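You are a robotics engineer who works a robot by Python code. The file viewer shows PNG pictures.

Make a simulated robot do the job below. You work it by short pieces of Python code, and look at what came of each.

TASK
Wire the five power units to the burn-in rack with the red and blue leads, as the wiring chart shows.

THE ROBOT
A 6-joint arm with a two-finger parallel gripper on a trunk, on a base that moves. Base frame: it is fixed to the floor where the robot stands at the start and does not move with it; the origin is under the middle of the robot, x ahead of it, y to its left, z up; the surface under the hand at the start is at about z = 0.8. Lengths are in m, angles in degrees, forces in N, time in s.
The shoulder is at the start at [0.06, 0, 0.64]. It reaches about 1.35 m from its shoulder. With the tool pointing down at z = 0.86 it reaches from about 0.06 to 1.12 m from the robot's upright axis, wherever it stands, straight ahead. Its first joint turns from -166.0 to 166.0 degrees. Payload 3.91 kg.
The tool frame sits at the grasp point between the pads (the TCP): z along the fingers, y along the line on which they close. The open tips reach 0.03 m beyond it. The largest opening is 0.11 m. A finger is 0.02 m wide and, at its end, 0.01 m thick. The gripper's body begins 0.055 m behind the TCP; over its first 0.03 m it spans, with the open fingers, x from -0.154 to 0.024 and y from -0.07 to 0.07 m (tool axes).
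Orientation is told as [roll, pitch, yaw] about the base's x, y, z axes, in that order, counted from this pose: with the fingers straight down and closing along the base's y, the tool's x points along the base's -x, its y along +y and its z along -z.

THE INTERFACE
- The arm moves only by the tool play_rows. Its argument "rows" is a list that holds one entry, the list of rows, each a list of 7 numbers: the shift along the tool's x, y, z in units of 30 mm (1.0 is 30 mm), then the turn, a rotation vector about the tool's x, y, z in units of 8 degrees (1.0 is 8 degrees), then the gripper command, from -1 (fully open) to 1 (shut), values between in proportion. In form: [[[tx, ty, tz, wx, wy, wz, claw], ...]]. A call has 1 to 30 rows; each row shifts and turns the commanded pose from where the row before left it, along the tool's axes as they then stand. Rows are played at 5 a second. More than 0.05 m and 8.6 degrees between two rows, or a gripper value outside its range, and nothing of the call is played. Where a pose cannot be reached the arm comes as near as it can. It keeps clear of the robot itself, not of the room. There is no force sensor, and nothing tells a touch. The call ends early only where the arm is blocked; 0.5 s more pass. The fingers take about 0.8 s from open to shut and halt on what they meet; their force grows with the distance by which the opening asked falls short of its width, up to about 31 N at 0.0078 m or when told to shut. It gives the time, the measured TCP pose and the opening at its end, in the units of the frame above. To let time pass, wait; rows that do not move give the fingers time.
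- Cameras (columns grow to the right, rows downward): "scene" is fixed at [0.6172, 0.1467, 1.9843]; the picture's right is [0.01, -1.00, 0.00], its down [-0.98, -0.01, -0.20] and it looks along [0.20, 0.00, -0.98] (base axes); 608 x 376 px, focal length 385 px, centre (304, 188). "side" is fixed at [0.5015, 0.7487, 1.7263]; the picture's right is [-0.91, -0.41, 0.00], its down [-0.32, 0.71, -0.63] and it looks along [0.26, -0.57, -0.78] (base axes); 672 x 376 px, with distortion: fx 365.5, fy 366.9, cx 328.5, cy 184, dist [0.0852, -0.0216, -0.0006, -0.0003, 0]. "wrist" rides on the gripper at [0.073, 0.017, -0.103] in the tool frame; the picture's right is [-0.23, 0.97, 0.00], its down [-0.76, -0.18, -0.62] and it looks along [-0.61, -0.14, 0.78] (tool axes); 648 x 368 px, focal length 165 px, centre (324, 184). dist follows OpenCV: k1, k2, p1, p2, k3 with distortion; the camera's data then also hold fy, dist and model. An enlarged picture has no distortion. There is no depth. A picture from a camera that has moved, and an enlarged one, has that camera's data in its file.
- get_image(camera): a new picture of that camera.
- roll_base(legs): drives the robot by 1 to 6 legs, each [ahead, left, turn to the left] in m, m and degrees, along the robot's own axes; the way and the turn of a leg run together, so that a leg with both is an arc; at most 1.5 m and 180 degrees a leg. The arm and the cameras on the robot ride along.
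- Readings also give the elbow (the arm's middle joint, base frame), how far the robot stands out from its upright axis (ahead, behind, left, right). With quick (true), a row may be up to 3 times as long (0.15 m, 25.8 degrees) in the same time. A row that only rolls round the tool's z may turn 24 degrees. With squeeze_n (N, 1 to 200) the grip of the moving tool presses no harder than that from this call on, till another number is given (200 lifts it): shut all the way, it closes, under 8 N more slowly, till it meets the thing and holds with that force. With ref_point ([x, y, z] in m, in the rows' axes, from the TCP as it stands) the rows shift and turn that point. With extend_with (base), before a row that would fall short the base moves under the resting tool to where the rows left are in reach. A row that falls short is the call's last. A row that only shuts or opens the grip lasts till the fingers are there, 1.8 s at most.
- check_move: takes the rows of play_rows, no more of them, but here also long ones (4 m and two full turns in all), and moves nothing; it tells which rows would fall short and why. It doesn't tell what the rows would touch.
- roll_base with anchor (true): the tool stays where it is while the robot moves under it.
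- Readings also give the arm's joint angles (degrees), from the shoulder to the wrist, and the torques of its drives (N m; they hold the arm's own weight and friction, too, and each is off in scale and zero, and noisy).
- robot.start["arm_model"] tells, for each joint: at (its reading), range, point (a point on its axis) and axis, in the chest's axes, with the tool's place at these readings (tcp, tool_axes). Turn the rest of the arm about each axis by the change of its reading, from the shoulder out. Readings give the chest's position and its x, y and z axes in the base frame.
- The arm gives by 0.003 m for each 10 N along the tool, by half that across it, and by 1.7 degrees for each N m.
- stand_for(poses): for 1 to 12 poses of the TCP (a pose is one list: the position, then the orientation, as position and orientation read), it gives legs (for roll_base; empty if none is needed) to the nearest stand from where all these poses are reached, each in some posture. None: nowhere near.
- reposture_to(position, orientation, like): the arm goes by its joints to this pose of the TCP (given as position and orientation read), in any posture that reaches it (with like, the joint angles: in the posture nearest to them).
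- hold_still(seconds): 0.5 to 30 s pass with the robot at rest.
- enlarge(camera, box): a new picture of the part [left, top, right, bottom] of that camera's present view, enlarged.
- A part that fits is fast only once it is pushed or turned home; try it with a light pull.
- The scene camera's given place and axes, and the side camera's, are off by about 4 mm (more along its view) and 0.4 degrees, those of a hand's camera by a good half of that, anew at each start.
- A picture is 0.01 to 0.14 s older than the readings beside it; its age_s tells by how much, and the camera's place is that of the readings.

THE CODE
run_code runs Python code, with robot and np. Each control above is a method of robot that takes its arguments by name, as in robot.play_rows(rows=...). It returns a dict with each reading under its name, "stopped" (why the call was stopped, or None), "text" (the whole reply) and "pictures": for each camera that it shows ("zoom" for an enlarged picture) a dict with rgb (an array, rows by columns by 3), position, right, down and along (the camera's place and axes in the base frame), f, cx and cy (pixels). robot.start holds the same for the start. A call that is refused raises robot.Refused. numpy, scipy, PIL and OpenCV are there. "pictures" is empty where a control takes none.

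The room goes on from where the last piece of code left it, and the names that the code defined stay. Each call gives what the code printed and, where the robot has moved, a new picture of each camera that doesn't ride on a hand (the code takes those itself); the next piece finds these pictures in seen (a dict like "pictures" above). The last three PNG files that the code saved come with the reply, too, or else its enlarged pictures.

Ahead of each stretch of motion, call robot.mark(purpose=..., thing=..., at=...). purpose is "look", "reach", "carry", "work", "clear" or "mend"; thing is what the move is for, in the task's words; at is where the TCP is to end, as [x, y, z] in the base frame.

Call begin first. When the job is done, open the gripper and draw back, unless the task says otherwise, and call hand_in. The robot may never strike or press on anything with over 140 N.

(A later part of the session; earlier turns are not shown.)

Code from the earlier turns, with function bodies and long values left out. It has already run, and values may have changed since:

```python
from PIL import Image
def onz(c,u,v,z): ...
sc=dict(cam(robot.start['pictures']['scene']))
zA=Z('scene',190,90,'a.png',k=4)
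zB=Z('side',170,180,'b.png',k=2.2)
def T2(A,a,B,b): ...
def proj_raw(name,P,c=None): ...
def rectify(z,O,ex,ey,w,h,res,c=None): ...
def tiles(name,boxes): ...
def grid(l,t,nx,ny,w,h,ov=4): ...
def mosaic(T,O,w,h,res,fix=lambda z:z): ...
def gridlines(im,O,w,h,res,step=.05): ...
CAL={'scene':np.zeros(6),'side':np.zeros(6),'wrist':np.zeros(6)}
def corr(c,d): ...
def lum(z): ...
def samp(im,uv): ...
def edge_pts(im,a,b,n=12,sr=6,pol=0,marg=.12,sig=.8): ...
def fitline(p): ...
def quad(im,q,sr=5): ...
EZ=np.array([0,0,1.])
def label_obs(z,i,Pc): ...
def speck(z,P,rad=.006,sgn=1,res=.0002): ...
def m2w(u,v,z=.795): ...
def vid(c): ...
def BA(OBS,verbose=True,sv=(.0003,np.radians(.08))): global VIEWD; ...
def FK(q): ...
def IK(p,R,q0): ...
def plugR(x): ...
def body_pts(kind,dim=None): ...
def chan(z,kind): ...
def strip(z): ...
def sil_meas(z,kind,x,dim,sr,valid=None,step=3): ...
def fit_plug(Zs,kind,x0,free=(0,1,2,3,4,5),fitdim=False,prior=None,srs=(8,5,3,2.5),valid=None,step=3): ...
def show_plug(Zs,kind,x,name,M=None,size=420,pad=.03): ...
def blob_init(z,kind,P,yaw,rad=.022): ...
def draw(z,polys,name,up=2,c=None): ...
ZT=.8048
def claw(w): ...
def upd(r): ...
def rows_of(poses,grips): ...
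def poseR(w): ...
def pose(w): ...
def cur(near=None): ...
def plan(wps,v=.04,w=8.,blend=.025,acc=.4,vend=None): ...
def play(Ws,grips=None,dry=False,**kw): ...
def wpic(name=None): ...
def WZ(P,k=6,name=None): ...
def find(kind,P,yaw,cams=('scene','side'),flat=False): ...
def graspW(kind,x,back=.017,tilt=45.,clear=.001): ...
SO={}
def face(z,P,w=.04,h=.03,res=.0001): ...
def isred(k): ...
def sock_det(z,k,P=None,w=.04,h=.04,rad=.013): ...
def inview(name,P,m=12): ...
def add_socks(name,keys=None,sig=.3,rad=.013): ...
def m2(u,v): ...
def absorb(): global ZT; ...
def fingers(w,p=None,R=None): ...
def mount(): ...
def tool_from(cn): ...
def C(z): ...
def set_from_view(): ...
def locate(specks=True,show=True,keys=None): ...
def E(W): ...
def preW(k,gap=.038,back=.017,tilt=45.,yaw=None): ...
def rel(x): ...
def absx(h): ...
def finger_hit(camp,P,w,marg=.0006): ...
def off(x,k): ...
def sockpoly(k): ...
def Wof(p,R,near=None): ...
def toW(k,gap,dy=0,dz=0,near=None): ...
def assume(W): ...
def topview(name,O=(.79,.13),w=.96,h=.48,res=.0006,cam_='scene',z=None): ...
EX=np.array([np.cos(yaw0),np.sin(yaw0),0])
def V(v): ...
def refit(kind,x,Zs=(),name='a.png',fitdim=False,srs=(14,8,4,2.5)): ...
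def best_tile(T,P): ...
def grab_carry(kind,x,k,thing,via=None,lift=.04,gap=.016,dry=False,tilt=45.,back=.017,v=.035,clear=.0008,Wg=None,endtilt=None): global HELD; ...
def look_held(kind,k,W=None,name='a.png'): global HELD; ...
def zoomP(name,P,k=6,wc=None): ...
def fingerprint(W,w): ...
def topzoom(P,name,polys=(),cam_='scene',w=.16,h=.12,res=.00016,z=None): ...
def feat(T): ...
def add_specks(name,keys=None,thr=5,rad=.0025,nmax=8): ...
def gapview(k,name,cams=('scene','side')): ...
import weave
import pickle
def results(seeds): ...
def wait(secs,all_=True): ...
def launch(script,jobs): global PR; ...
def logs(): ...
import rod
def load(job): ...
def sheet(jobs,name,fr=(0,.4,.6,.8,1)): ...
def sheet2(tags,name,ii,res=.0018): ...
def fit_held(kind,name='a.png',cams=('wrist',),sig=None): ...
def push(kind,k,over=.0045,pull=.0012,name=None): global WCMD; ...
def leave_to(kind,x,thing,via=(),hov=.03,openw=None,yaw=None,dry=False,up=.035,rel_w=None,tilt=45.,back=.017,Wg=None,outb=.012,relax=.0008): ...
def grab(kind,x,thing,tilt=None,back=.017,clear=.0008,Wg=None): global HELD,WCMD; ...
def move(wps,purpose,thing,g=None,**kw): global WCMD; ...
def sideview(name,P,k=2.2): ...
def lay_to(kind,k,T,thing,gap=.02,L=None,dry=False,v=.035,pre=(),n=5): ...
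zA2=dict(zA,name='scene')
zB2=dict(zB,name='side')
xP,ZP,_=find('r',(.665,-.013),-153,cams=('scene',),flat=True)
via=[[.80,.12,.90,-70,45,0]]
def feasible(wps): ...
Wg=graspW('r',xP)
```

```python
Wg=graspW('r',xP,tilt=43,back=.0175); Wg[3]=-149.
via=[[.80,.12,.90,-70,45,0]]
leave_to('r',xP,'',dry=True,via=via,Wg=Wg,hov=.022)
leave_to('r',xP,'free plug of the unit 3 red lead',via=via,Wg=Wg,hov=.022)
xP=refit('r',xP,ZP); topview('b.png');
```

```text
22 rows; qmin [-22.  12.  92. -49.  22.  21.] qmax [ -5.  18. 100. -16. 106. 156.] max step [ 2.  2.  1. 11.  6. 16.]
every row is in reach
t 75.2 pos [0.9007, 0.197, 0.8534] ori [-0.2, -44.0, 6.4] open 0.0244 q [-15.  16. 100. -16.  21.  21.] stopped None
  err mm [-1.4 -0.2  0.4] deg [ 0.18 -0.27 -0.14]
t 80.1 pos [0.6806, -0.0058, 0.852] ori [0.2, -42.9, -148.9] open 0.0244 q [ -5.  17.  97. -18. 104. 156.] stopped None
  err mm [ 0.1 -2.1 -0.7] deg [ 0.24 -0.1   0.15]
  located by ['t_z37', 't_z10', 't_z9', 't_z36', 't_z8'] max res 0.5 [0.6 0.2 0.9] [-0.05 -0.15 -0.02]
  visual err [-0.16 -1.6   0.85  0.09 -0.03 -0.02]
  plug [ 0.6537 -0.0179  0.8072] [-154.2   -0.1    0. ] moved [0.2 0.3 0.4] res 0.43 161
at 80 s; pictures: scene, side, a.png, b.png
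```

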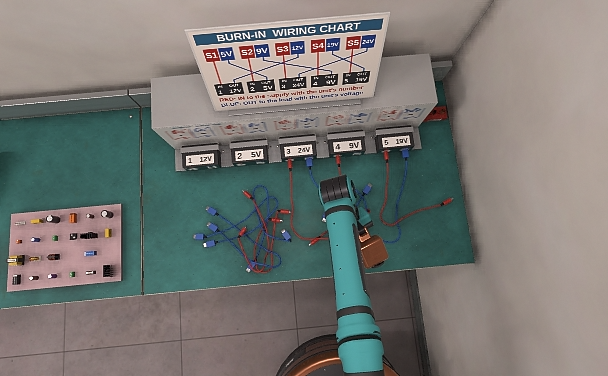

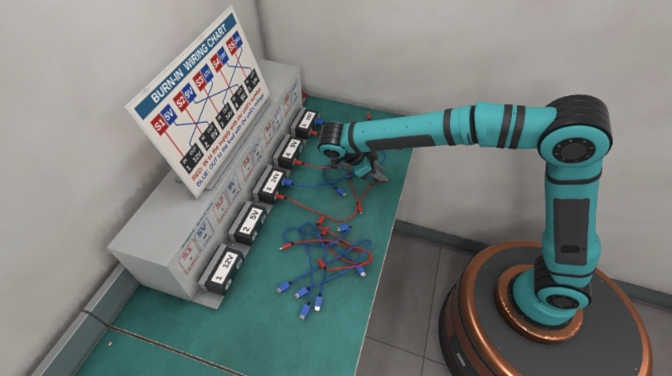

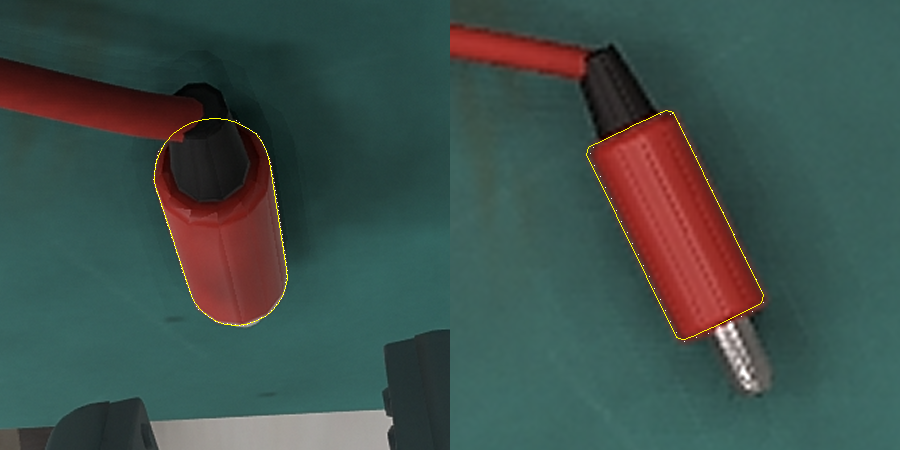

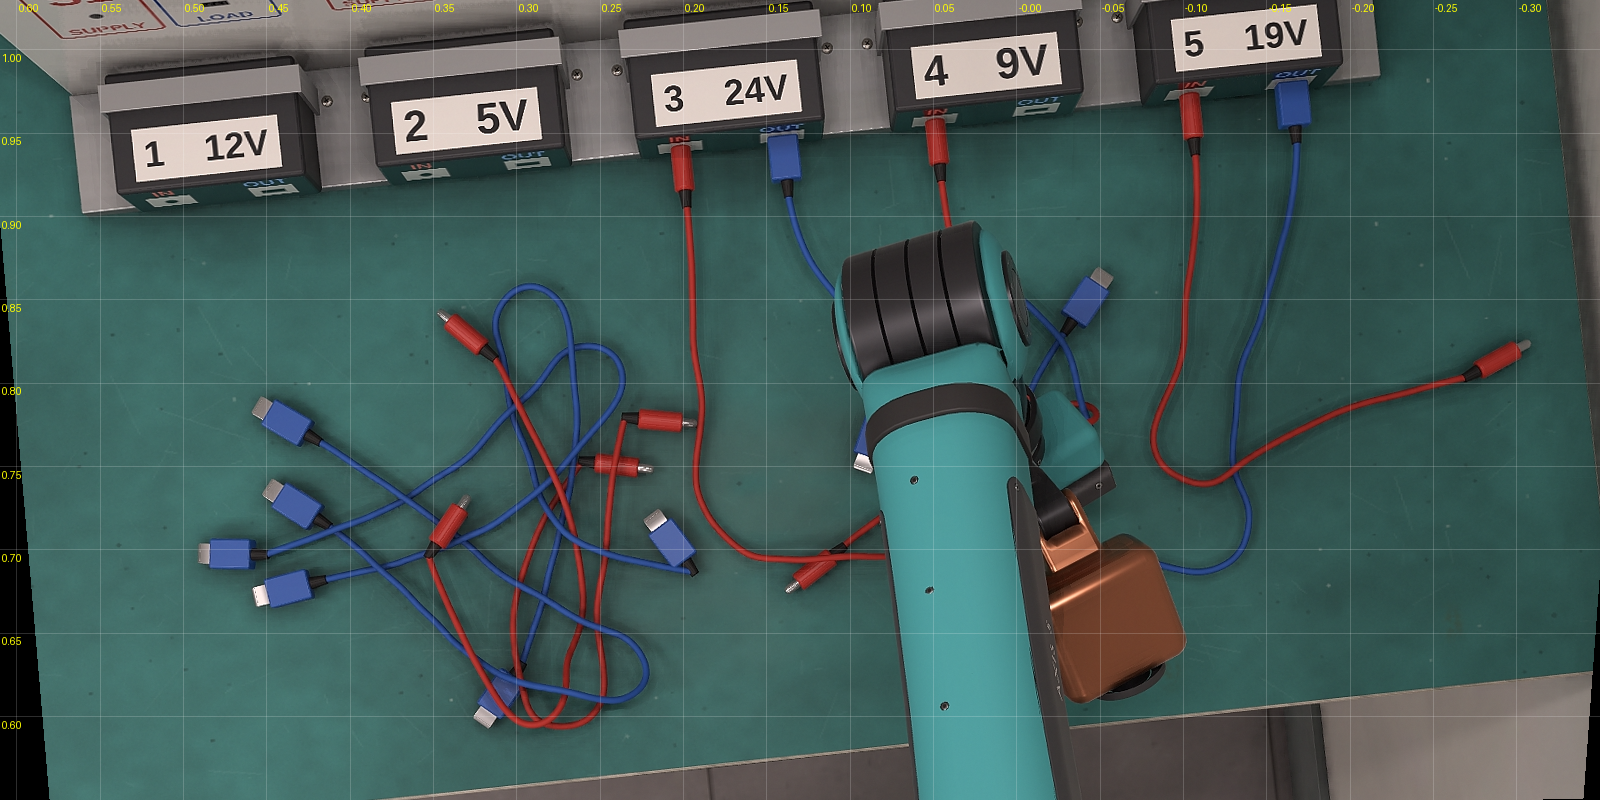

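```python
def carry_to(kind,k,wps,thing,gap=.018,v=.04,dry=False,app=(.025,.012),sig=None):
    Wp=toW(k,gap); wps=[np.array(w,float) for w in wps]+[Wp+V(-EX*app[0]+EZ*app[1]),Wp]
    if dry: return play(plan(wps,v=v,vend=.3),dry=True)
    move(wps,'carry',thing,v=v,vend=.3,blend=.03)
    return look_held(kind,k,Wp)
Wg=graspW('r',xP,tilt=43,back=.0175); Wg[3]=-149.
if grab('r',xP,'free plug of the unit 3 red lead',Wg=Wg):
    wps=[Wg+[.003,0,.035,8,0,0],[.73,.07,.97,-80,43,0],[.87,.18,.98,-10,43,0]]
    carry_to('r','S3',wps,'',dry=True)
    x=carry_to('r','S3',wps,'red lead plug to supply S3')
    y=fit_held('r',None,sig=[.0004,.0004,.001,.05,.025,.006])
    sideview('b.png',SO['S3']-EX*.06,4)
```

```text
t 81.8 pos [0.6815, -0.0023, 0.8301] ori [0.2, -43.0, -148.8] open 0.0103 q [ -5.  18.  98. -18. 102. 157.] stopped None
  err mm [ 0.7  1.  -0.6] deg [0.34 0.   0.15]
23 rows; qmin [-20.   8.  84. -44.  35.  14.] qmax [ -6.  20.  97. -10. 103. 154.] max step [ 2.  3.  2.  7.  5. 12.]
every row is in reach
t 86.8 pos [0.9603, 0.2079, 0.9548] ori [-0.4, -42.8, 6.6] open 0.0103 q [-14.  19.  84. -10.  35.  14.] stopped None
  err mm [0.2 2.8 0.2] deg [ 0.28 -0.13 -0.29]
  located by ['L1', 'S2', 'L2', 'L3', 'OUT4', 'S4', 'L4', 'S5', 'L5'] max res 2.6 [ 1.7 -1.  -0.4] [ 0.01  0.04 -0.04]
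  visual err [-1.09  2.63  0.4   0.28 -0.03 -0.29]
  held: tool pos [-6.26 -0.05 38.51] shift [ 0.2 -0.3  0.4] ypr [ 0.28  0.28 -0.29] res 0.31 66
  offset from S3 [-18.71   2.46  -0.01]
  held: tool pos [-6.32 -0.06 38.62] shift [-0.1 -0.   0.1] ypr [ 0.29  0.23 -0.29] res 0.31 65
at 87 s; pictures: scene, side, a.png, b.png
```

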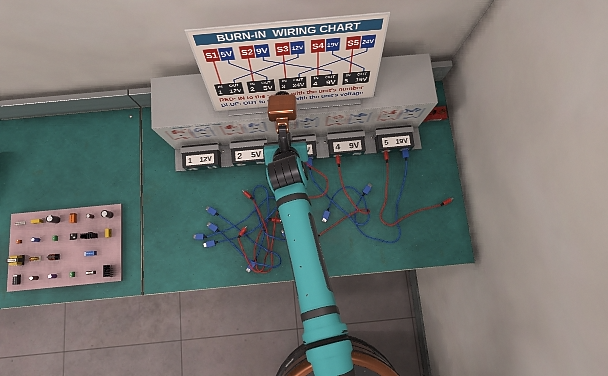

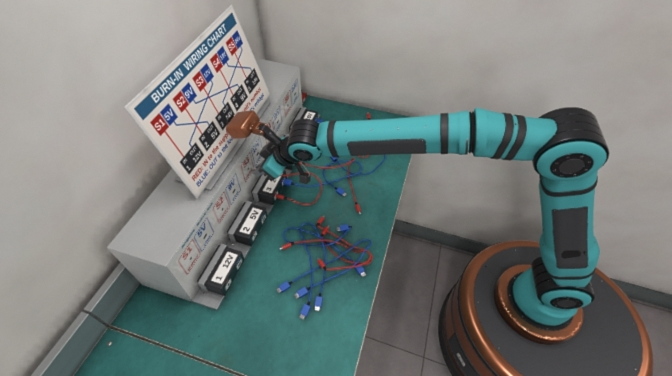

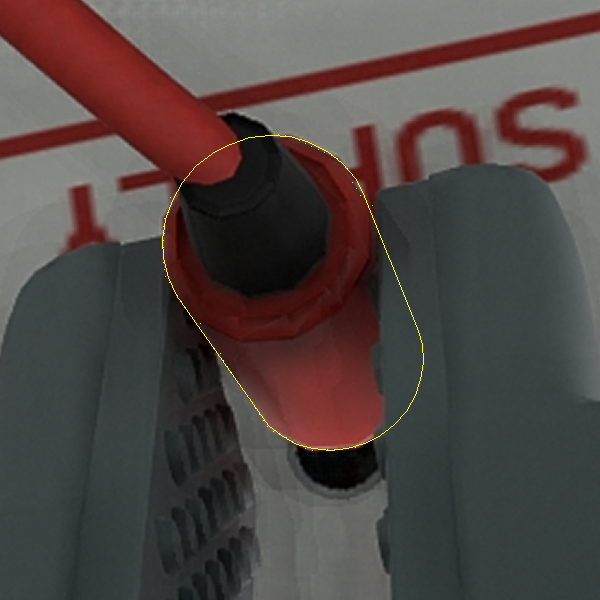

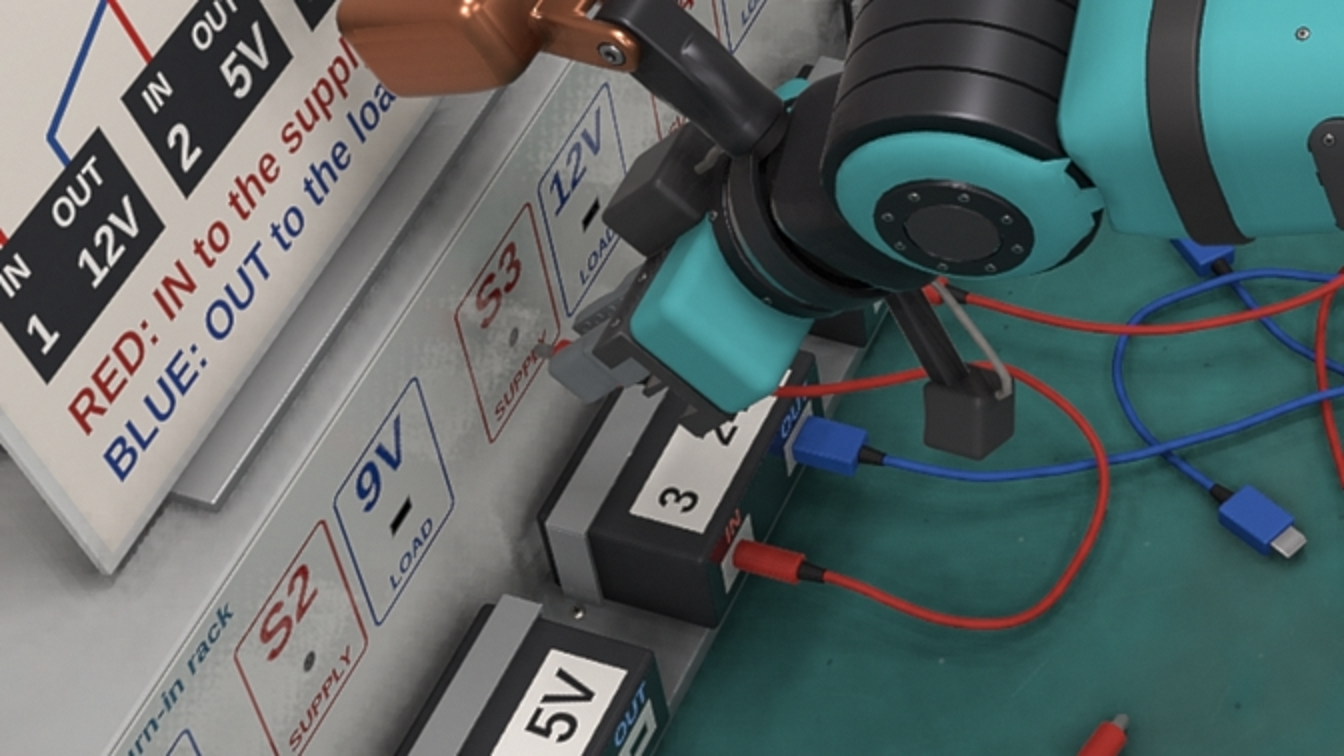

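```python
x=push('r','S3')
def heapview(name,O=(.72,.33),w=.40,h=.34,res=.0003,cam_='scene'):
    O=[O[0],O[1],ZT+.005]; T=[zoomP(cam_,[O[0]+dx,O[1]+dy,O[2]]) for dx in(-h/4,h/4) for dy in(-w/4,w/4)]+[zoomP(cam_,O)]
    gridlines(mosaic(T,O,w,h,res,C),O,w,h,res,.02).save(name)
heapview('a.png',cam_='side'); heapview('b.png')
```

```text
t 89.8 pos [0.9788, 0.2069, 0.9537] ori [0.3, -43.5, 5.8] open 0.0103 q [-14.  20.  82.  -9.  34.  13.] stopped None
  err mm [ 2.4 -0.1 -1. ] deg [-0.04  0.32  0.22]
  torque change [ 1.93 -0.59  0.46  1.23 -0.17  0.86 -0.03]
  located by ['S2', 'L2', 'L3', 'S4', 'L4', 'S5', 'L5'] max res 2.8 [ 1.   0.  -0.3] [-0.03  0.04  0.  ]
  visual err [ 1.95  0.16 -0.17 -0.1   0.23  0.19]
  held: tool pos [-6.23 -0.07 38.59] shift [ 0.  -0.   0.1] ypr [-0.07 -0.04  0.19] res 0.25 66
  offset from S3 [ 0.79 -0.09 -0.18]
at 90 s; pictures: scene, side, a.png, b.png
```

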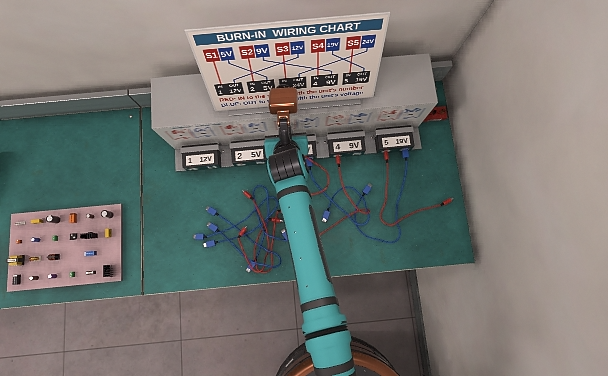

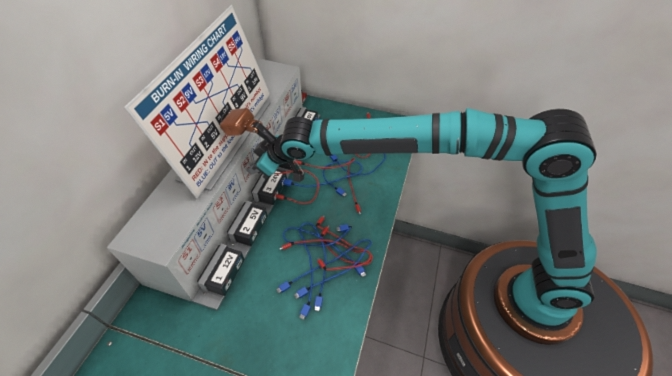

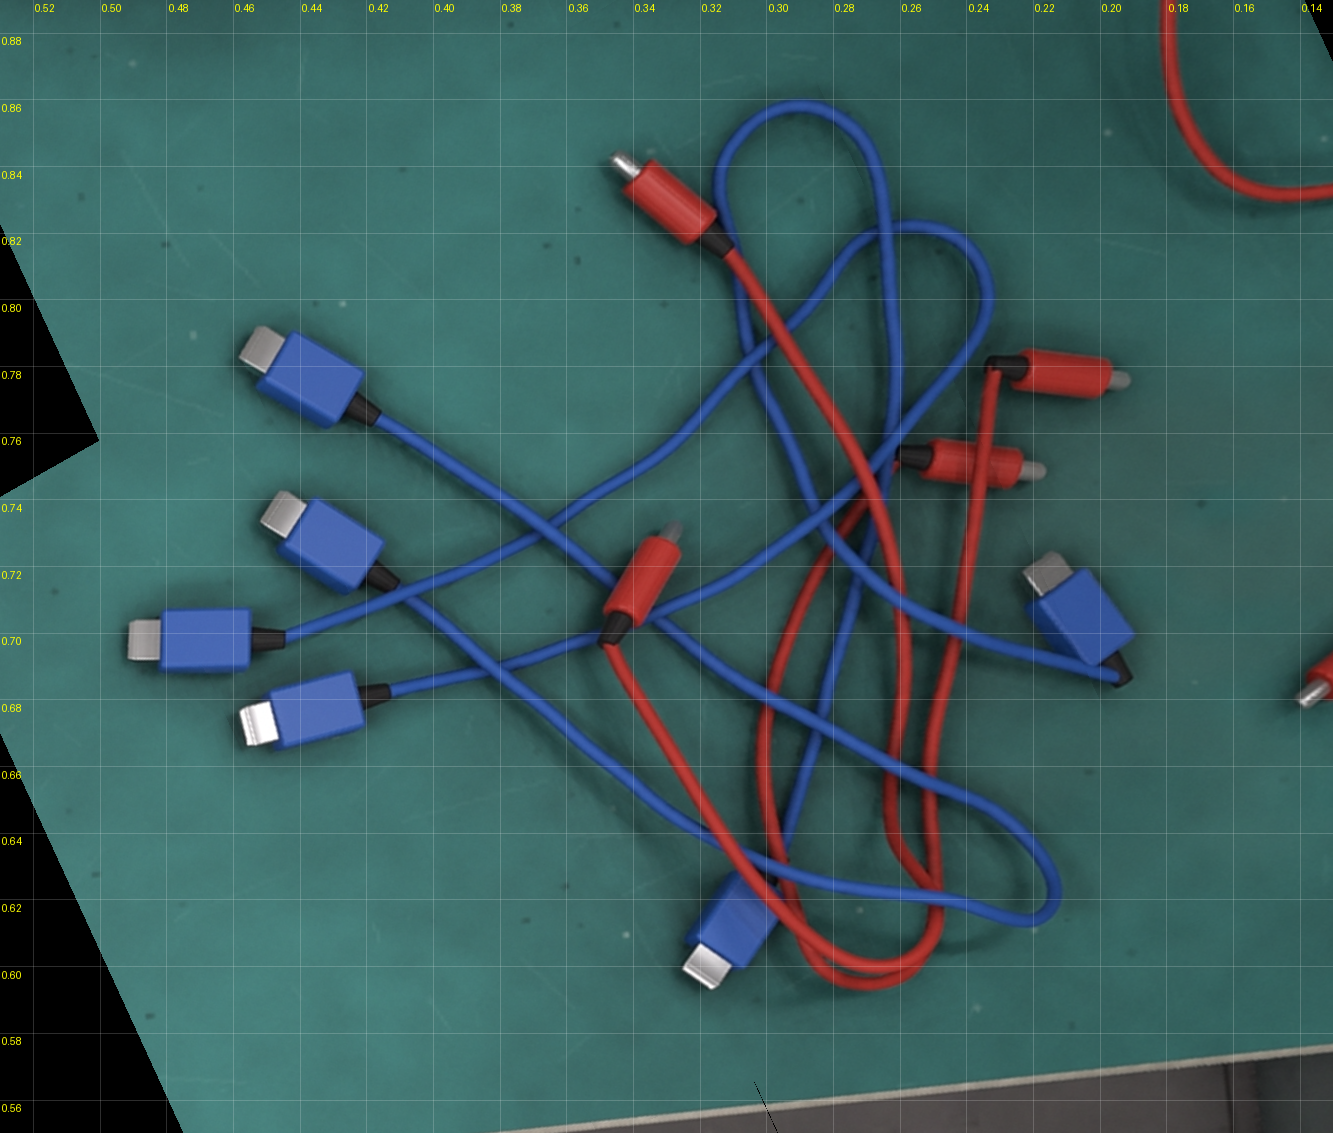

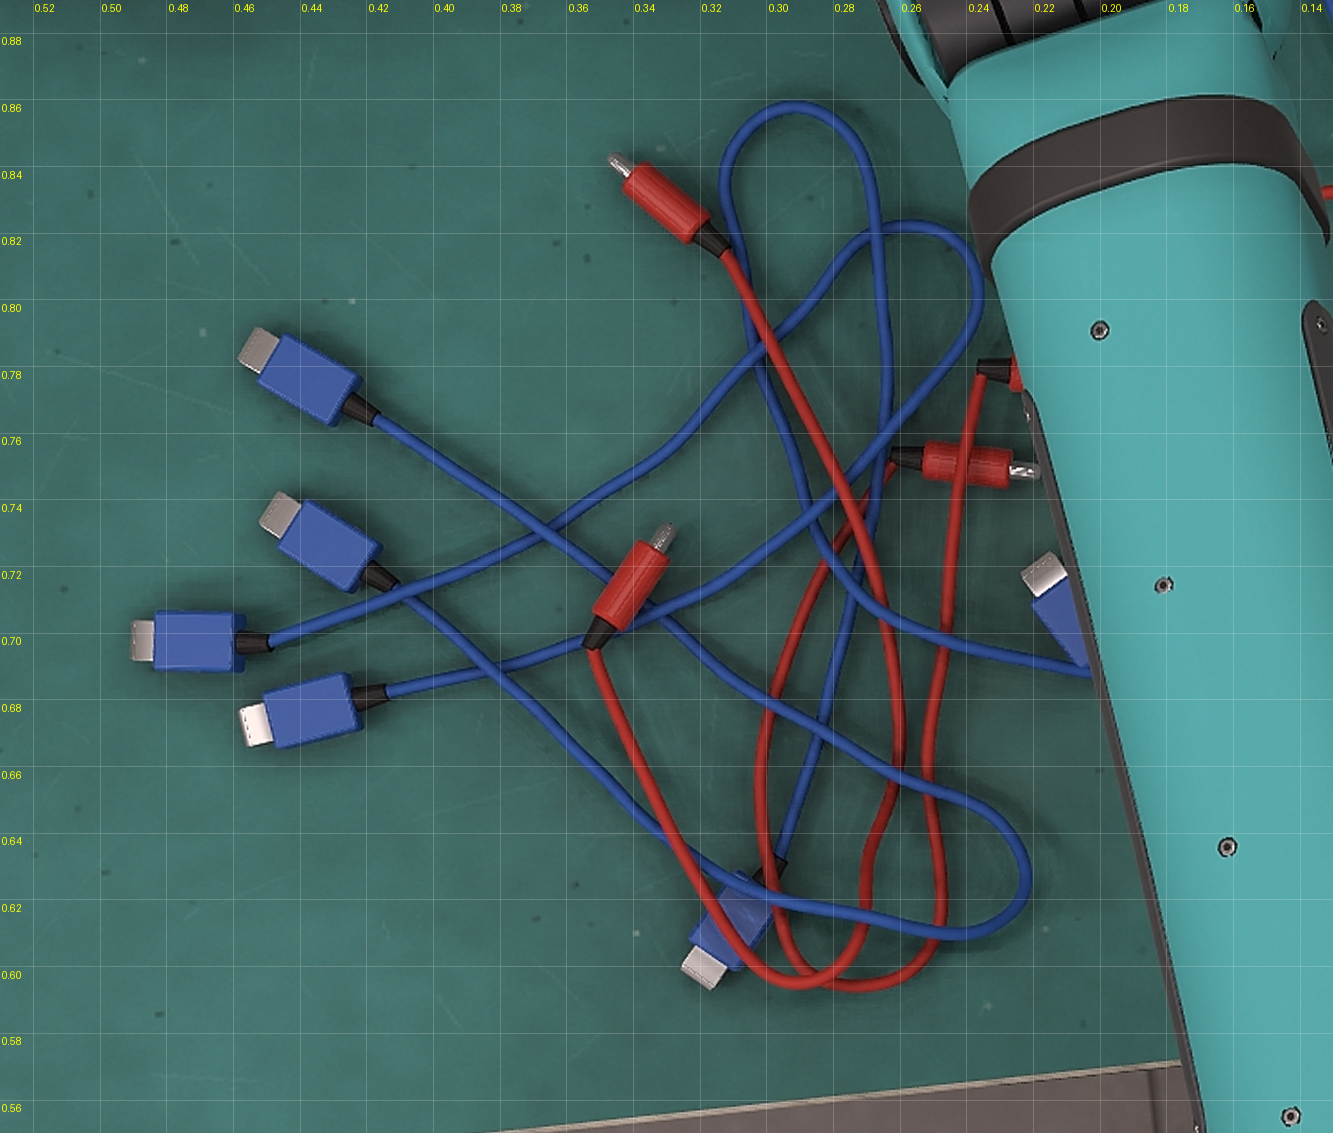

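```python
a=topzoom((.725,.268),None,w=.09,h=.11,res=.00013,z=ZT+.01); b=topzoom((.725,.268),None,w=.09,h=.11,res=.00013,cam_='side',z=ZT+.01)
Image.fromarray(np.concatenate([np.array(a),np.array(b)],1)).save('a.png')
```

```text
at 90 s; pictures: a.png
```

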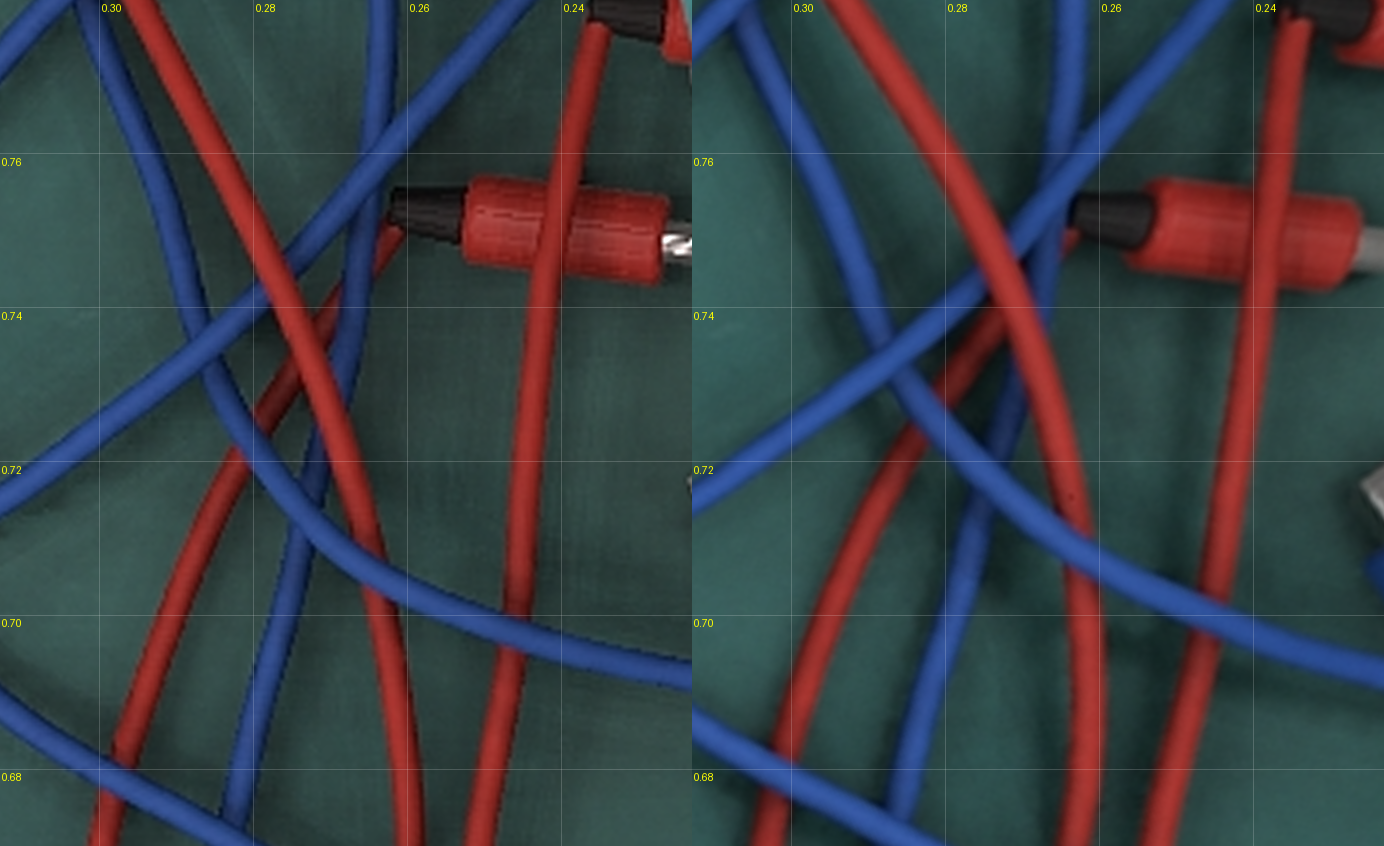

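```python
RAW2={
'R1':[(672,524),(592,650),(625,730),(672,835),(712,905),(750,960),(795,984),(830,972),(856,945),(865,912),(868,850),(897,775),(899,715),(884,612),(868,545),(843,485),(772,340),(728,255),(612,155)],
'R2':[(1040,472),(892,460),(875,490),(852,520),(828,560),(790,640),(770,705),(761,780),(768,860),(776,902),(790,950),(815,976),(860,986),(905,975),(932,950),(940,925),(937,860),(928,790),(933,720),(947,645),(960,465),(980,375),(1125,380)],
'B1':[(245,340),(378,418),(550,528),(610,575),(660,612),(720,672),(770,705),(820,735),(897,775),(928,790),(985,812),(1020,850),(1022,890),(995,922),(960,934),(940,930),(865,912),(775,900),(715,868),(672,835),(590,760),(492,668),(405,595),(392,585),(268,505)],
'B2':[(130,640),(272,640),(405,595),(550,528),(665,455),(755,355),(772,340),(820,290),(850,252),(875,235),(915,226),(955,240),(977,280),(970,325),(935,372),(885,425),(843,485),(810,515),(730,578),(660,612),(592,640),(492,668),(385,692),(245,728)],
'B3':[(1038,560),(1122,680),(947,645),(884,612),(855,583),(828,553),(810,515),(790,440),(755,355),(745,280),(725,185),(740,130),(795,105),(845,125),(868,170),(875,235),(888,350),(885,425),(877,490),(868,545),(855,585),(820,735),(780,860),(695,980)]}
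OVER2=[('R1','B1',612,600),('R1','B2',605,630),('R1','B1',672,835),('R1','B3',725,925),('R1','R2',815,976),('B1','R1',865,912),('B1','R1',897,775),('B3','R1',884,612),('R1','B3',868,545),('R1','R2',852,515),('R1','B2',843,485),('R1','B2',772,340),('R1','B3',745,285),
('B3','R2',877,488),('B3','R2',828,555),('B1','R2',770,705),('R2','B3',770,872),('B1','R2',776,902),('B1','R2',940,928),('B1','R2',928,790),('B3','R2',947,645),
('B1','B2',550,528),('B2','B1',660,612),('B1','B3',820,735),('B1','B3',755,893),('B1','B2',492,668),('B2','B1',405,595),('B2','B3',755,355),('B3','B2',875,235),('B2','B3',885,425),('B2','B3',810,515)]
def build(RAW,OVER,SELF,px,fn):
    rs=np.random.RandomState(0); P={k:np.array([px(*p) for p in v])+rs.randn(len(v),2)*2e-5 for k,v in RAW.items()}; S={k:weave.arc(p) for k,p in P.items()}; X=[]; N=list(P)
    for i,a in enumerate(N):
        for b in N[i:]:
            for m,s,n,t,sg in weave.inter(P[a],P[b]):
                if a==b and n<=m+1: continue
                q=P[a][m]+s*(P[a][m+1]-P[a][m]); sa=S[a][m]+s*(S[a][m+1]-S[a][m]); sb=S[b][n]+t*(S[b][n+1]-S[b][n])
                if a==b: first=SELF[a]
                else:
                    o=min([o for o in OVER if {o[0],o[1]}=={a,b}],key=lambda o:np.linalg.norm(q-px(*o[2:]))); first=o[0]==a
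                    if np.linalg.norm(q-px(*o[2:]))>.012: print('far',a,b,q)
                X.append((a,sa,b,sb,sg) if first else (b,sb,a,sa,-sg))
    st=(P,S,X); pickle.dump(st,open(fn,'wb')); G,sg=weave.gauss(st); own={c:k for k,v in G.items() for c in v}; G2=weave.simplify(G,sg,500)
    for k,v in G.items(): print(k,round(S[k][-2]-S[k][1],3),' '.join(('o' if c>0 else 'u')+own[-c] for c in v),' => ',' '.join(('o' if c>0 else 'u')+own[-c] for c in G2[k]))
    return st
st2=build(RAW2,OVER2,{'R2':False,'B3':True},lambda u,v:(.89-v*.0003,.53-u*.0003),'state.pkl')
s=open('rod.py').read()
s=s.replace("1.5 if i in(2,len(l)-2)","0.01 if i in(2,len(l)-2)").replace("for b in range(a+1,len(P)):","for b in range(a,len(P)):").replace("                    q=s.x[ia[i],:2]*(1-u)","                    if a==b and j<=i+1: continue\n                    q=s.x[ia[i],:2]*(1-u)")
s=s.replace("r=np.zeros(n); r[ia[i]]=1-u; r[ia[i+1]]=u; r[ib[j]]=-(1-t); r[ib[j+1]]=-t; rows.append(r*(1 if c[0]==s.names[a] else -1))","r=np.zeros(n); r[ia[i]]=1-u; r[ia[i+1]]=u; r[ib[j]]=-(1-t); r[ib[j+1]]=-t; rows.append(r*(1 if (c[0]==s.names[a] and (a!=b or c[1]<c[3])) else -1)); sep.append(max(s.Rn[ia[i:i+2]])+max(s.Rn[ib[j:j+2]])+.0005)").replace("rows=[]\n","rows=[];sep=[]\n").replace("A@z-.0042","A@z-np.array(sep)")
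open('rod.py','w').write(s)
for f in('rod2.py','rod3.py'):
    s=open(f).read().replace("weave.initial()","pickle.load(open('state.pkl','rb'))").replace("EI=8e-5","EI=6e-5"); open(f,'w').write(s)
jobs=['%s,%d,%s,%s'%(k,e,m,p) for k,e,p in(('R1',0,'0.72,0.29'),('R1',1,'0.72,0.29'),('B1',0,'0.72,0.33'),('B1',1,'0.72,0.33'),('B2',0,'0.74,0.32'),('B2',1,'0.74,0.32'),('R2',1,'0.72,0.27'),('B3',0,'0.75,0.28')) for m in('0.4,0.3','0.9,0.3','0.7,0.15')]
launch('rod2.py',jobs); wait(420); print(''.join(sorted(open('log0.txt').readlines()+open('log1.txt').readlines())))
```

```text
R1 0.362 oB1 oB2 oB1 oB3 oR2 uB1 uB1 uB3 oB3 oR2 oB2 oB2 oB3  =>  oB2 uB3 oB3
R2 0.381 uR2 uB3 uR1 uB3 uB1 oB3 uB1 uR1 uB1 uB1 uB3 oR2  =>  uB3 oB3
B1 0.475 oB2 uR1 uB2 oR2 oB3 oR1 oR2 oR2 oR1 oR2 oB3 uR1 oB2 uB2  =>  oB2 uB2 oB2 uB2
B2 0.49 oB1 uB1 oB3 uR1 uB3 oB3 uR1 oB3 oB1 uR1 uB1  =>  oB1 uB1 oB3 uB3 oB3 oB3 uR1 oB1 uB1
B3 0.493 oR2 oR1 oB3 oR2 uB2 uB2 uR1 oB2 uB2 oR2 uR1 uB3 uB1 uR2 uB1 uR1  =>  oB3 oR1 uB2 uB2 oB2 uB2 uR1 uR2 oR2 uB3
B1,0,0.4,0.3,0.72,0.33 F 2.3 lift 0.06 end 0.01 cross 10 covered ['R1a', 'R2a', 'B2b', 'B3b']
B1,0,0.7,0.15,0.72,0.33 F 1.9 lift 0.08 end 0.01 cross 9 covered ['R1a', 'R2a', 'B2b', 'B3b']
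B1,0,0.9,0.3,0.72,0.33 F 3.1 lift 0.11 end 0.01 cross 10 covered ['R1a', 'R1b', 'R2a', 'B2b', 'B3b']
B1,1,0.4,0.3,0.72,0.33 F 2.3 lift 0.07 end 0.01 cross 10 covered ['R1a', 'R1b', 'R2a', 'B2a', 'B2b', 'B3b']
B1,1,0.7,0.15,0.72,0.33 F 2.0 lift 0.03 end 0.02 cross 11 covered ['R1a', 'R2a', 'B2b', 'B3b']
B1,1,0.9,0.3,0.72,0.33 F 3.1 lift 0.17 end 0.17 cross 13 covered ['R1a', 'R1b', 'R2a', 'B2a', 'B2b', 'B3b']
B2,0,0.4,0.3,0.74,0.32 F 2.4 lift 0.09 end 0.01 cross 9 covered ['R1a', 'R2a', 'B3a', 'B3b']
B2,0,0.7,0.15,0.74,0.32 F 2.7 lift 0.10 end 0.02 cross 9 covered ['R1a', 'R2a', 'B1a', 'B3a', 'B3b']
B2,0,0.9,0.3,0.74,0.32 F 3.6 lift 0.16 end 0.15 cross 5 covered ['R1a', 'R2a', 'B1a', 'B3a', 'B3b']
B2,1,0.4,0.3,0.74,0.32 F 2.3 lift 0.06 end 0.02 cross 15 covered ['R1a', 'R2a', 'B3b']
B2,1,0.7,0.15,0.74,0.32 F 3.3 lift 0.12 end 0.01 cross 15 covered ['R1a', 'R2a', 'B1b', 'B3b']
B2,1,0.9,0.3,0.74,0.32 F 3.4 lift 0.13 end 0.01 cross 10 covered ['R1a', 'R2a', 'B1b', 'B3b']
B3,0,0.4,0.3,0.75,0.28 F 2.1 lift 0.04 end 0.01 cross 6 covered ['R1a', 'R2a']
B3,0,0.7,0.15,0.75,0.28 F 1.8 lift 0.06 end 0.02 cross 5 covered ['R1a', 'R2a']
B3,0,0.9,0.3,0.75,0.28 F 2.0 lift 0.07 end 0.02 cross 5 covered ['R1a', 'R2a']
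R1,0,0.4,0.3,0.72,0.29 F 1.9 lift 0.05 end 0.01 cross 11 covered ['R2a', 'B3a', 'B3b']
R1,0,0.7,0.15,0.72,0.29 F 1.7 lift 0.07 end 0.01 cross 11 covered ['R2a', 'B3b']
R1,0,0.9,0.3,0.72,0.29 F 3.2 lift 0.10 end 0.01 cross 15 covered ['R2a', 'B3a', 'B3b']
R1,1,0.4,0.3,0.72,0.29 F 2.4 lift 0.07 end 0.01 cross 11 covered ['R2a', 'B1b', 'B3a', 'B3b']
R1,1,0.7,0.15,0.72,0.29 F 2.2 lift 0.10 end 0.02 cross 20 covered ['R2a', 'B1b', 'B3a', 'B3b']
R1,1,0.9,0.3,0.72,0.29 F 4.4 lift 0.17 end 0.16 cross 12 covered ['R2a', 'R2b', 'B1a', 'B1b', 'B3a', 'B3b']
R2,1,0.4,0.3,0.72,0.27 F 1.1 lift 0.03 end 0.01 cross 12 covered ['R1a', 'B3b']
R2,1,0.7,0.15,0.72,0.27 F 1.5 lift 0.04 end 0.01 cross 12 covered ['R1a', 'B3b']
R2,1,0.9,0.3,0.72,0.27 F 2.8 lift 0.08 end 0.01 cross 12 covered ['R1a', 'B3a']
at 90 s; pictures: none, as the robot has not moved
```

```python
RAW3={'B5':[(782,124),(788,197),(812,262),(870,330),(903,364),(985,437),(1022,476),(1050,484),(1078,474),(1092,445),(1088,415),(1078,365),(1060,330),(1035,303),(990,287),(965,292),(930,315),(902,368),(889,400),(862,470)],
'R4':[(933,109),(942,182),(950,245),(967,297),(995,350),(1028,392),(1048,412),(1075,428),(1100,425),(1108,412),(1098,402),(1080,402),(1050,408),(1023,417),(985,437),(900,497),(842,540),(785,588)],
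'B4':[(1290,70),(1297,143),(1288,215),(1268,295),(1240,375),(1232,465),(1248,515),(1240,555),(1200,572),(1100,550),(1050,522),(1027,485),(1023,440),(1028,392),(1045,355),(1065,332),(1106,270)],
'R5':[(1188,82),(1195,155),(1195,230),(1185,310),(1180,380),(1155,435),(1165,470),(1205,484),(1235,467),(1300,430),(1380,400),(1465,377),(1530,343)]}
OVER3=[('B5','R4',985,437),('R4','B5',1090,427),('B5','R4',1085,402),('R4','B5',965,292),('B5','B4',1025,478),('B5','B4',1060,335),('R4','B4',1028,392),('R4','B4',1025,416),('R5','B4',1233,467)]
st3=build(RAW3,OVER3,{'B5':True,'R4':True},lambda u,v:(1.03-v*.0006,.61-u*.0006),'state3.pkl')
open('rod4.py','w').write(r'''
from rod3 import *
if __name__=='__main__':
    for job in sys.argv[1:]:
        tag,mu,wp,seq=job.split('|'); st=pickle.load(open('state3.pkl','rb'))
        for k in st[0]: st[0][k]=st[0][k]-weave.EX*.008
        s=Sim(st,mu=float(mu),mut=max(.8,float(mu)),EI=6e-5,wp=float(wp),rb=.0022); rec=[]
        for k,so in(('B5','OUT3'),('R4','IN4'),('B4','OUT5'),('R5','IN5')): s.go(k,0,[np.r_[sock(so)-EX3*.007,YW]])
        s.rest(30); x0=s.x.copy(); out,snaps=run(s,seq,rec); pickle.dump((s.__dict__,[(x,0) for x in [x0]+snaps]),open('sim_%s_%s.pkl'%(tag,mu),'wb'))
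        print(tag,mu,' '.join(out),'cross',ncross(s.state(),200)[0],flush=True)
''')
SEQ={'P':'dB5bL5 dR4bS4 dB4bL4','Q':'dR4bS4 dB5bL5 dB4bL4','R':'dB4bL4 dB5bL5 dR4bS4','S':'dB4bL4 dR4bS4 dB5bL5'}
launch('rod4.py',['%s|%s|%s'%(k,m,v) for k,v in SEQ.items() for m in('0.4|0.3','0.8|0.2')]); wait(300); print(''.join(sorted(open('log0.txt').readlines()+open('log1.txt').readlines())))
rows=[]
for tg in'PQRS':
    rows.append(np.concatenate([rod.render(s,rec[i][0],res=.0017,y0=.2,w=.44)[:230] for s,rec in(load(tg+'_0.4'),load(tg+'_0.8')) for i in(1,2,3)],1))
Image.fromarray(np.concatenate(rows,0)).save('a.png')
```

```text
B5 0.497 oB5 oR4 oB4 uR4 oR4 oB4 uR4 uB5  =>  
R4 0.385 oB5 oB4 oR4 oB5 uB5 uR4 oB4 uB5  =>  
B4 0.501 uR5 uB5 uR4 uR4 uB5  =>  uR5
R5 0.389 oB4  =>  oB4
P 0.4 dB5bL5 F3 dR4bS4 F2 dB4bL4(COVERED) F4 cross 3
P 0.8 dB5bL5 F4 dR4bS4 F3 dB4bL4(COVERED) F5 cross 6
Q 0.4 dR4bS4 F3 dB5bL5 F3 dB4bL4(COVERED) F3 cross 3
Q 0.8 dR4bS4 F3 dB5bL5 F3 dB4bL4 F3 cross 3
R 0.4 dB4bL4 F5 dB5bL5 F3 dR4bS4 F2 cross 5
R 0.8 dB4bL4 F10 dB5bL5 F3 dR4bS4 F3 cross 10
S 0.4 dB4bL4 F5 dR4bS4 F3 dB5bL5 F3 cross 3
S 0.8 dB4bL4 F10 dR4bS4 F3 dB5bL5 F4 cross 5
at 90 s; pictures: a.png
```

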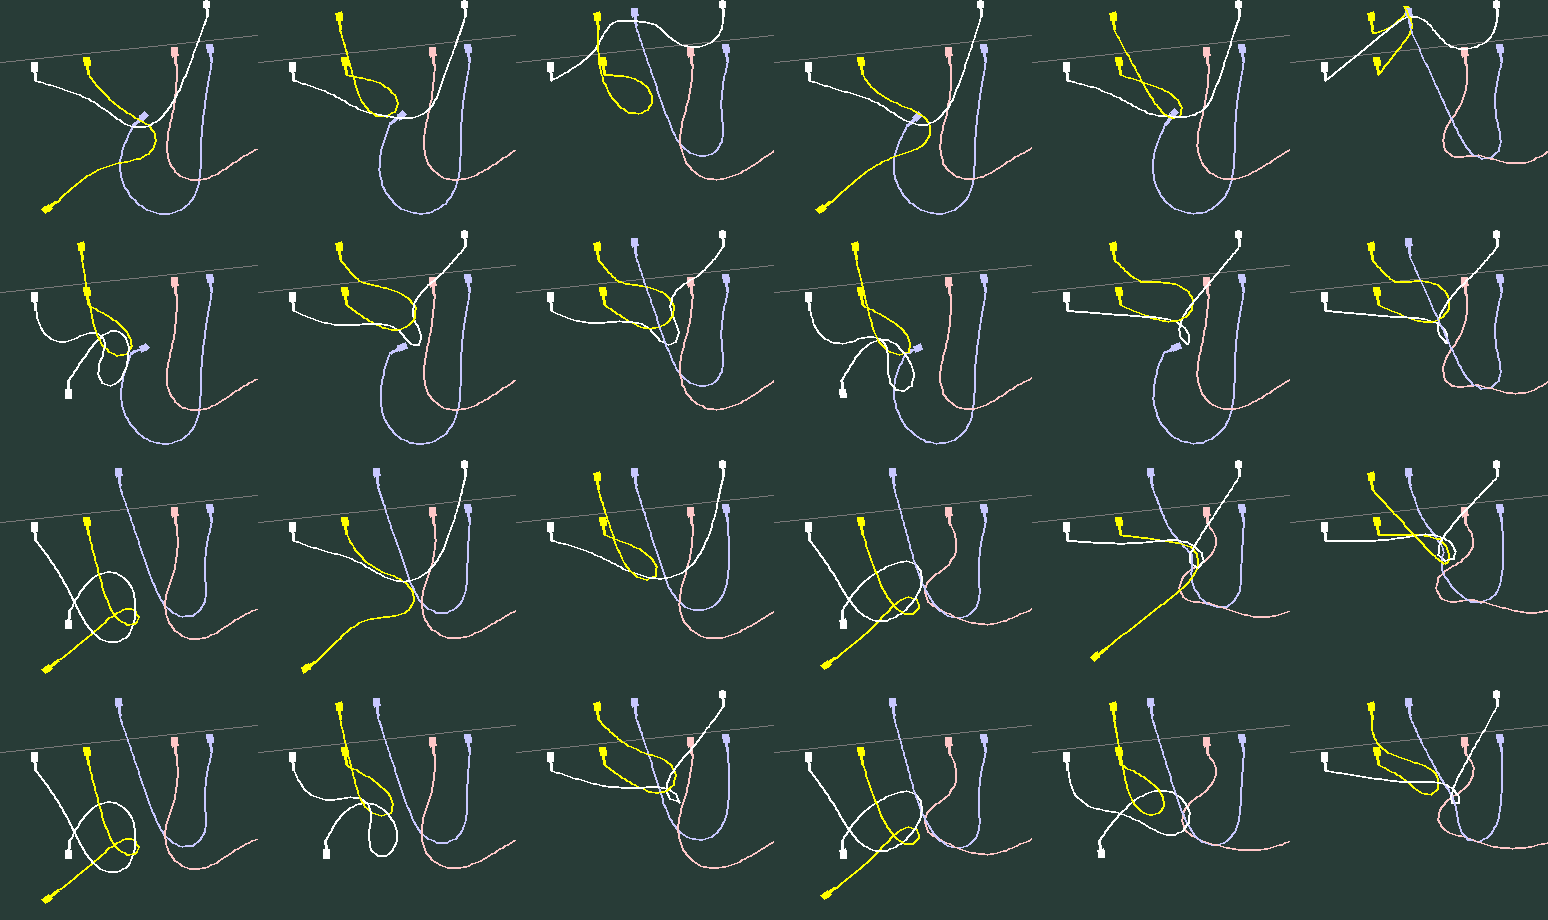

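```python
xP,ZP,M=find('b',(.706,.208),35,cams=('side',))
Wg=graspW('b',xP)
a=topzoom((.70,.215),None,fingerprint(Wg,.024),cam_='side',w=.10,h=.09,res=.00014,z=ZT+.005)
Image.fromarray(np.concatenate([np.array(a),show_plug(ZP,'b',xP,None,M,size=np.array(a).shape[0],pad=.04)],1)).save('a.png')
```

```text
b [0.7138 0.2136 0.8054] [33.3  6.   0.4] res 0.12 51
at 90 s; pictures: a.png
```

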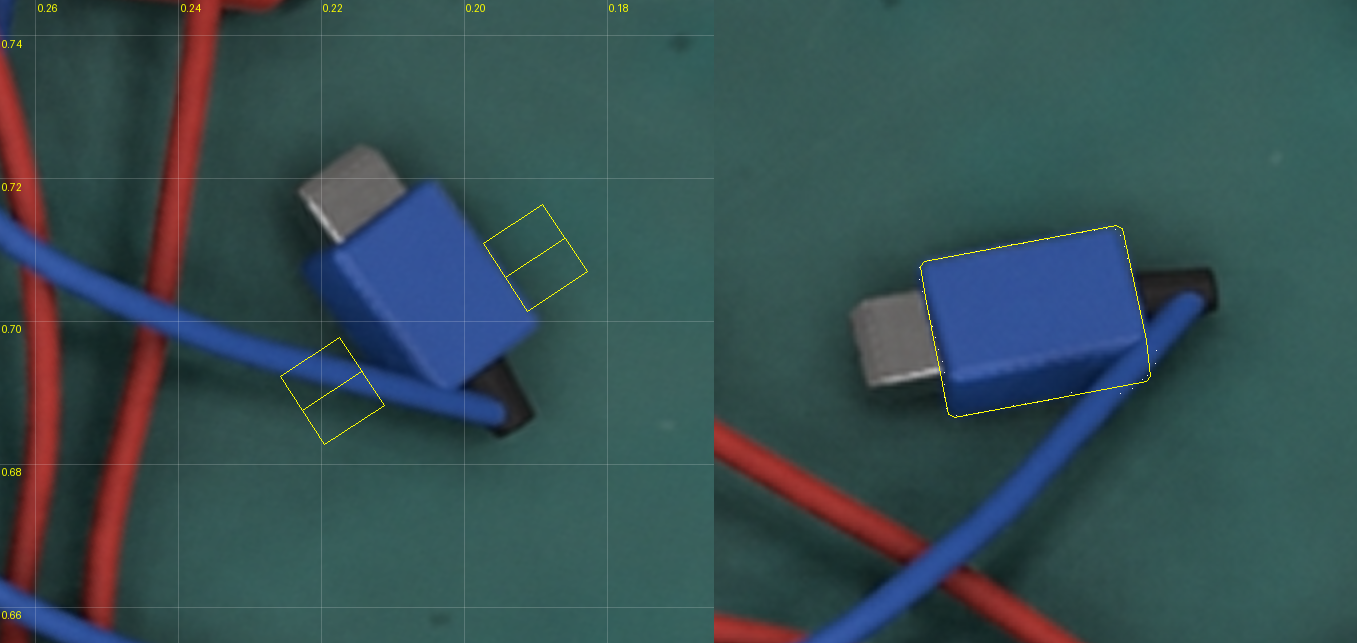

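```python
leave_to('b',xP,'blue lead plug for unit 4 OUT',via=[[.85,.20,.96,15,43,0]],openw=.024,up=.025,outb=.025,tilt=41)
xP=refit('b',xP,ZP); 
z=WZ(xP[:3],3,name='b.png')
```

```text
t 90.4 pos [0.9777, 0.2063, 0.953] ori [0.3, -43.5, 5.8] open 0.0244 q [-14.  20.  82.  -9.  34.  13.] stopped None
  err mm [ 0.5 -0.8 -1.7] deg [-0.04  0.32  0.22]
t 93.0 pos [0.6903, 0.1985, 0.8603] ori [-0.2, -41.2, 33.0] open 0.0244 q [-14.  -2. 120.  31.  25. -43.] stopped None
  err mm [ 1.3  1.  -0.8] deg [-0.39  0.2  -0.15]
  located by ['IN1', 'OUT1', 'OUT2', 'OUT4', 'S5', 'L5', 't_z12'] max res 0.4 [ 1.4 -0.6  0.6] [ 0.04  0.04 -0.06]
  visual err [ 0.92  1.5  -0.47 -0.34  0.21 -0.09]
  plug [0.7137 0.2138 0.8062] [36.8 -0.5  0.2] moved [-0.1  0.1  0.8] res 0.18 197
at 93 s; pictures: scene, side, a.png, b.png
```

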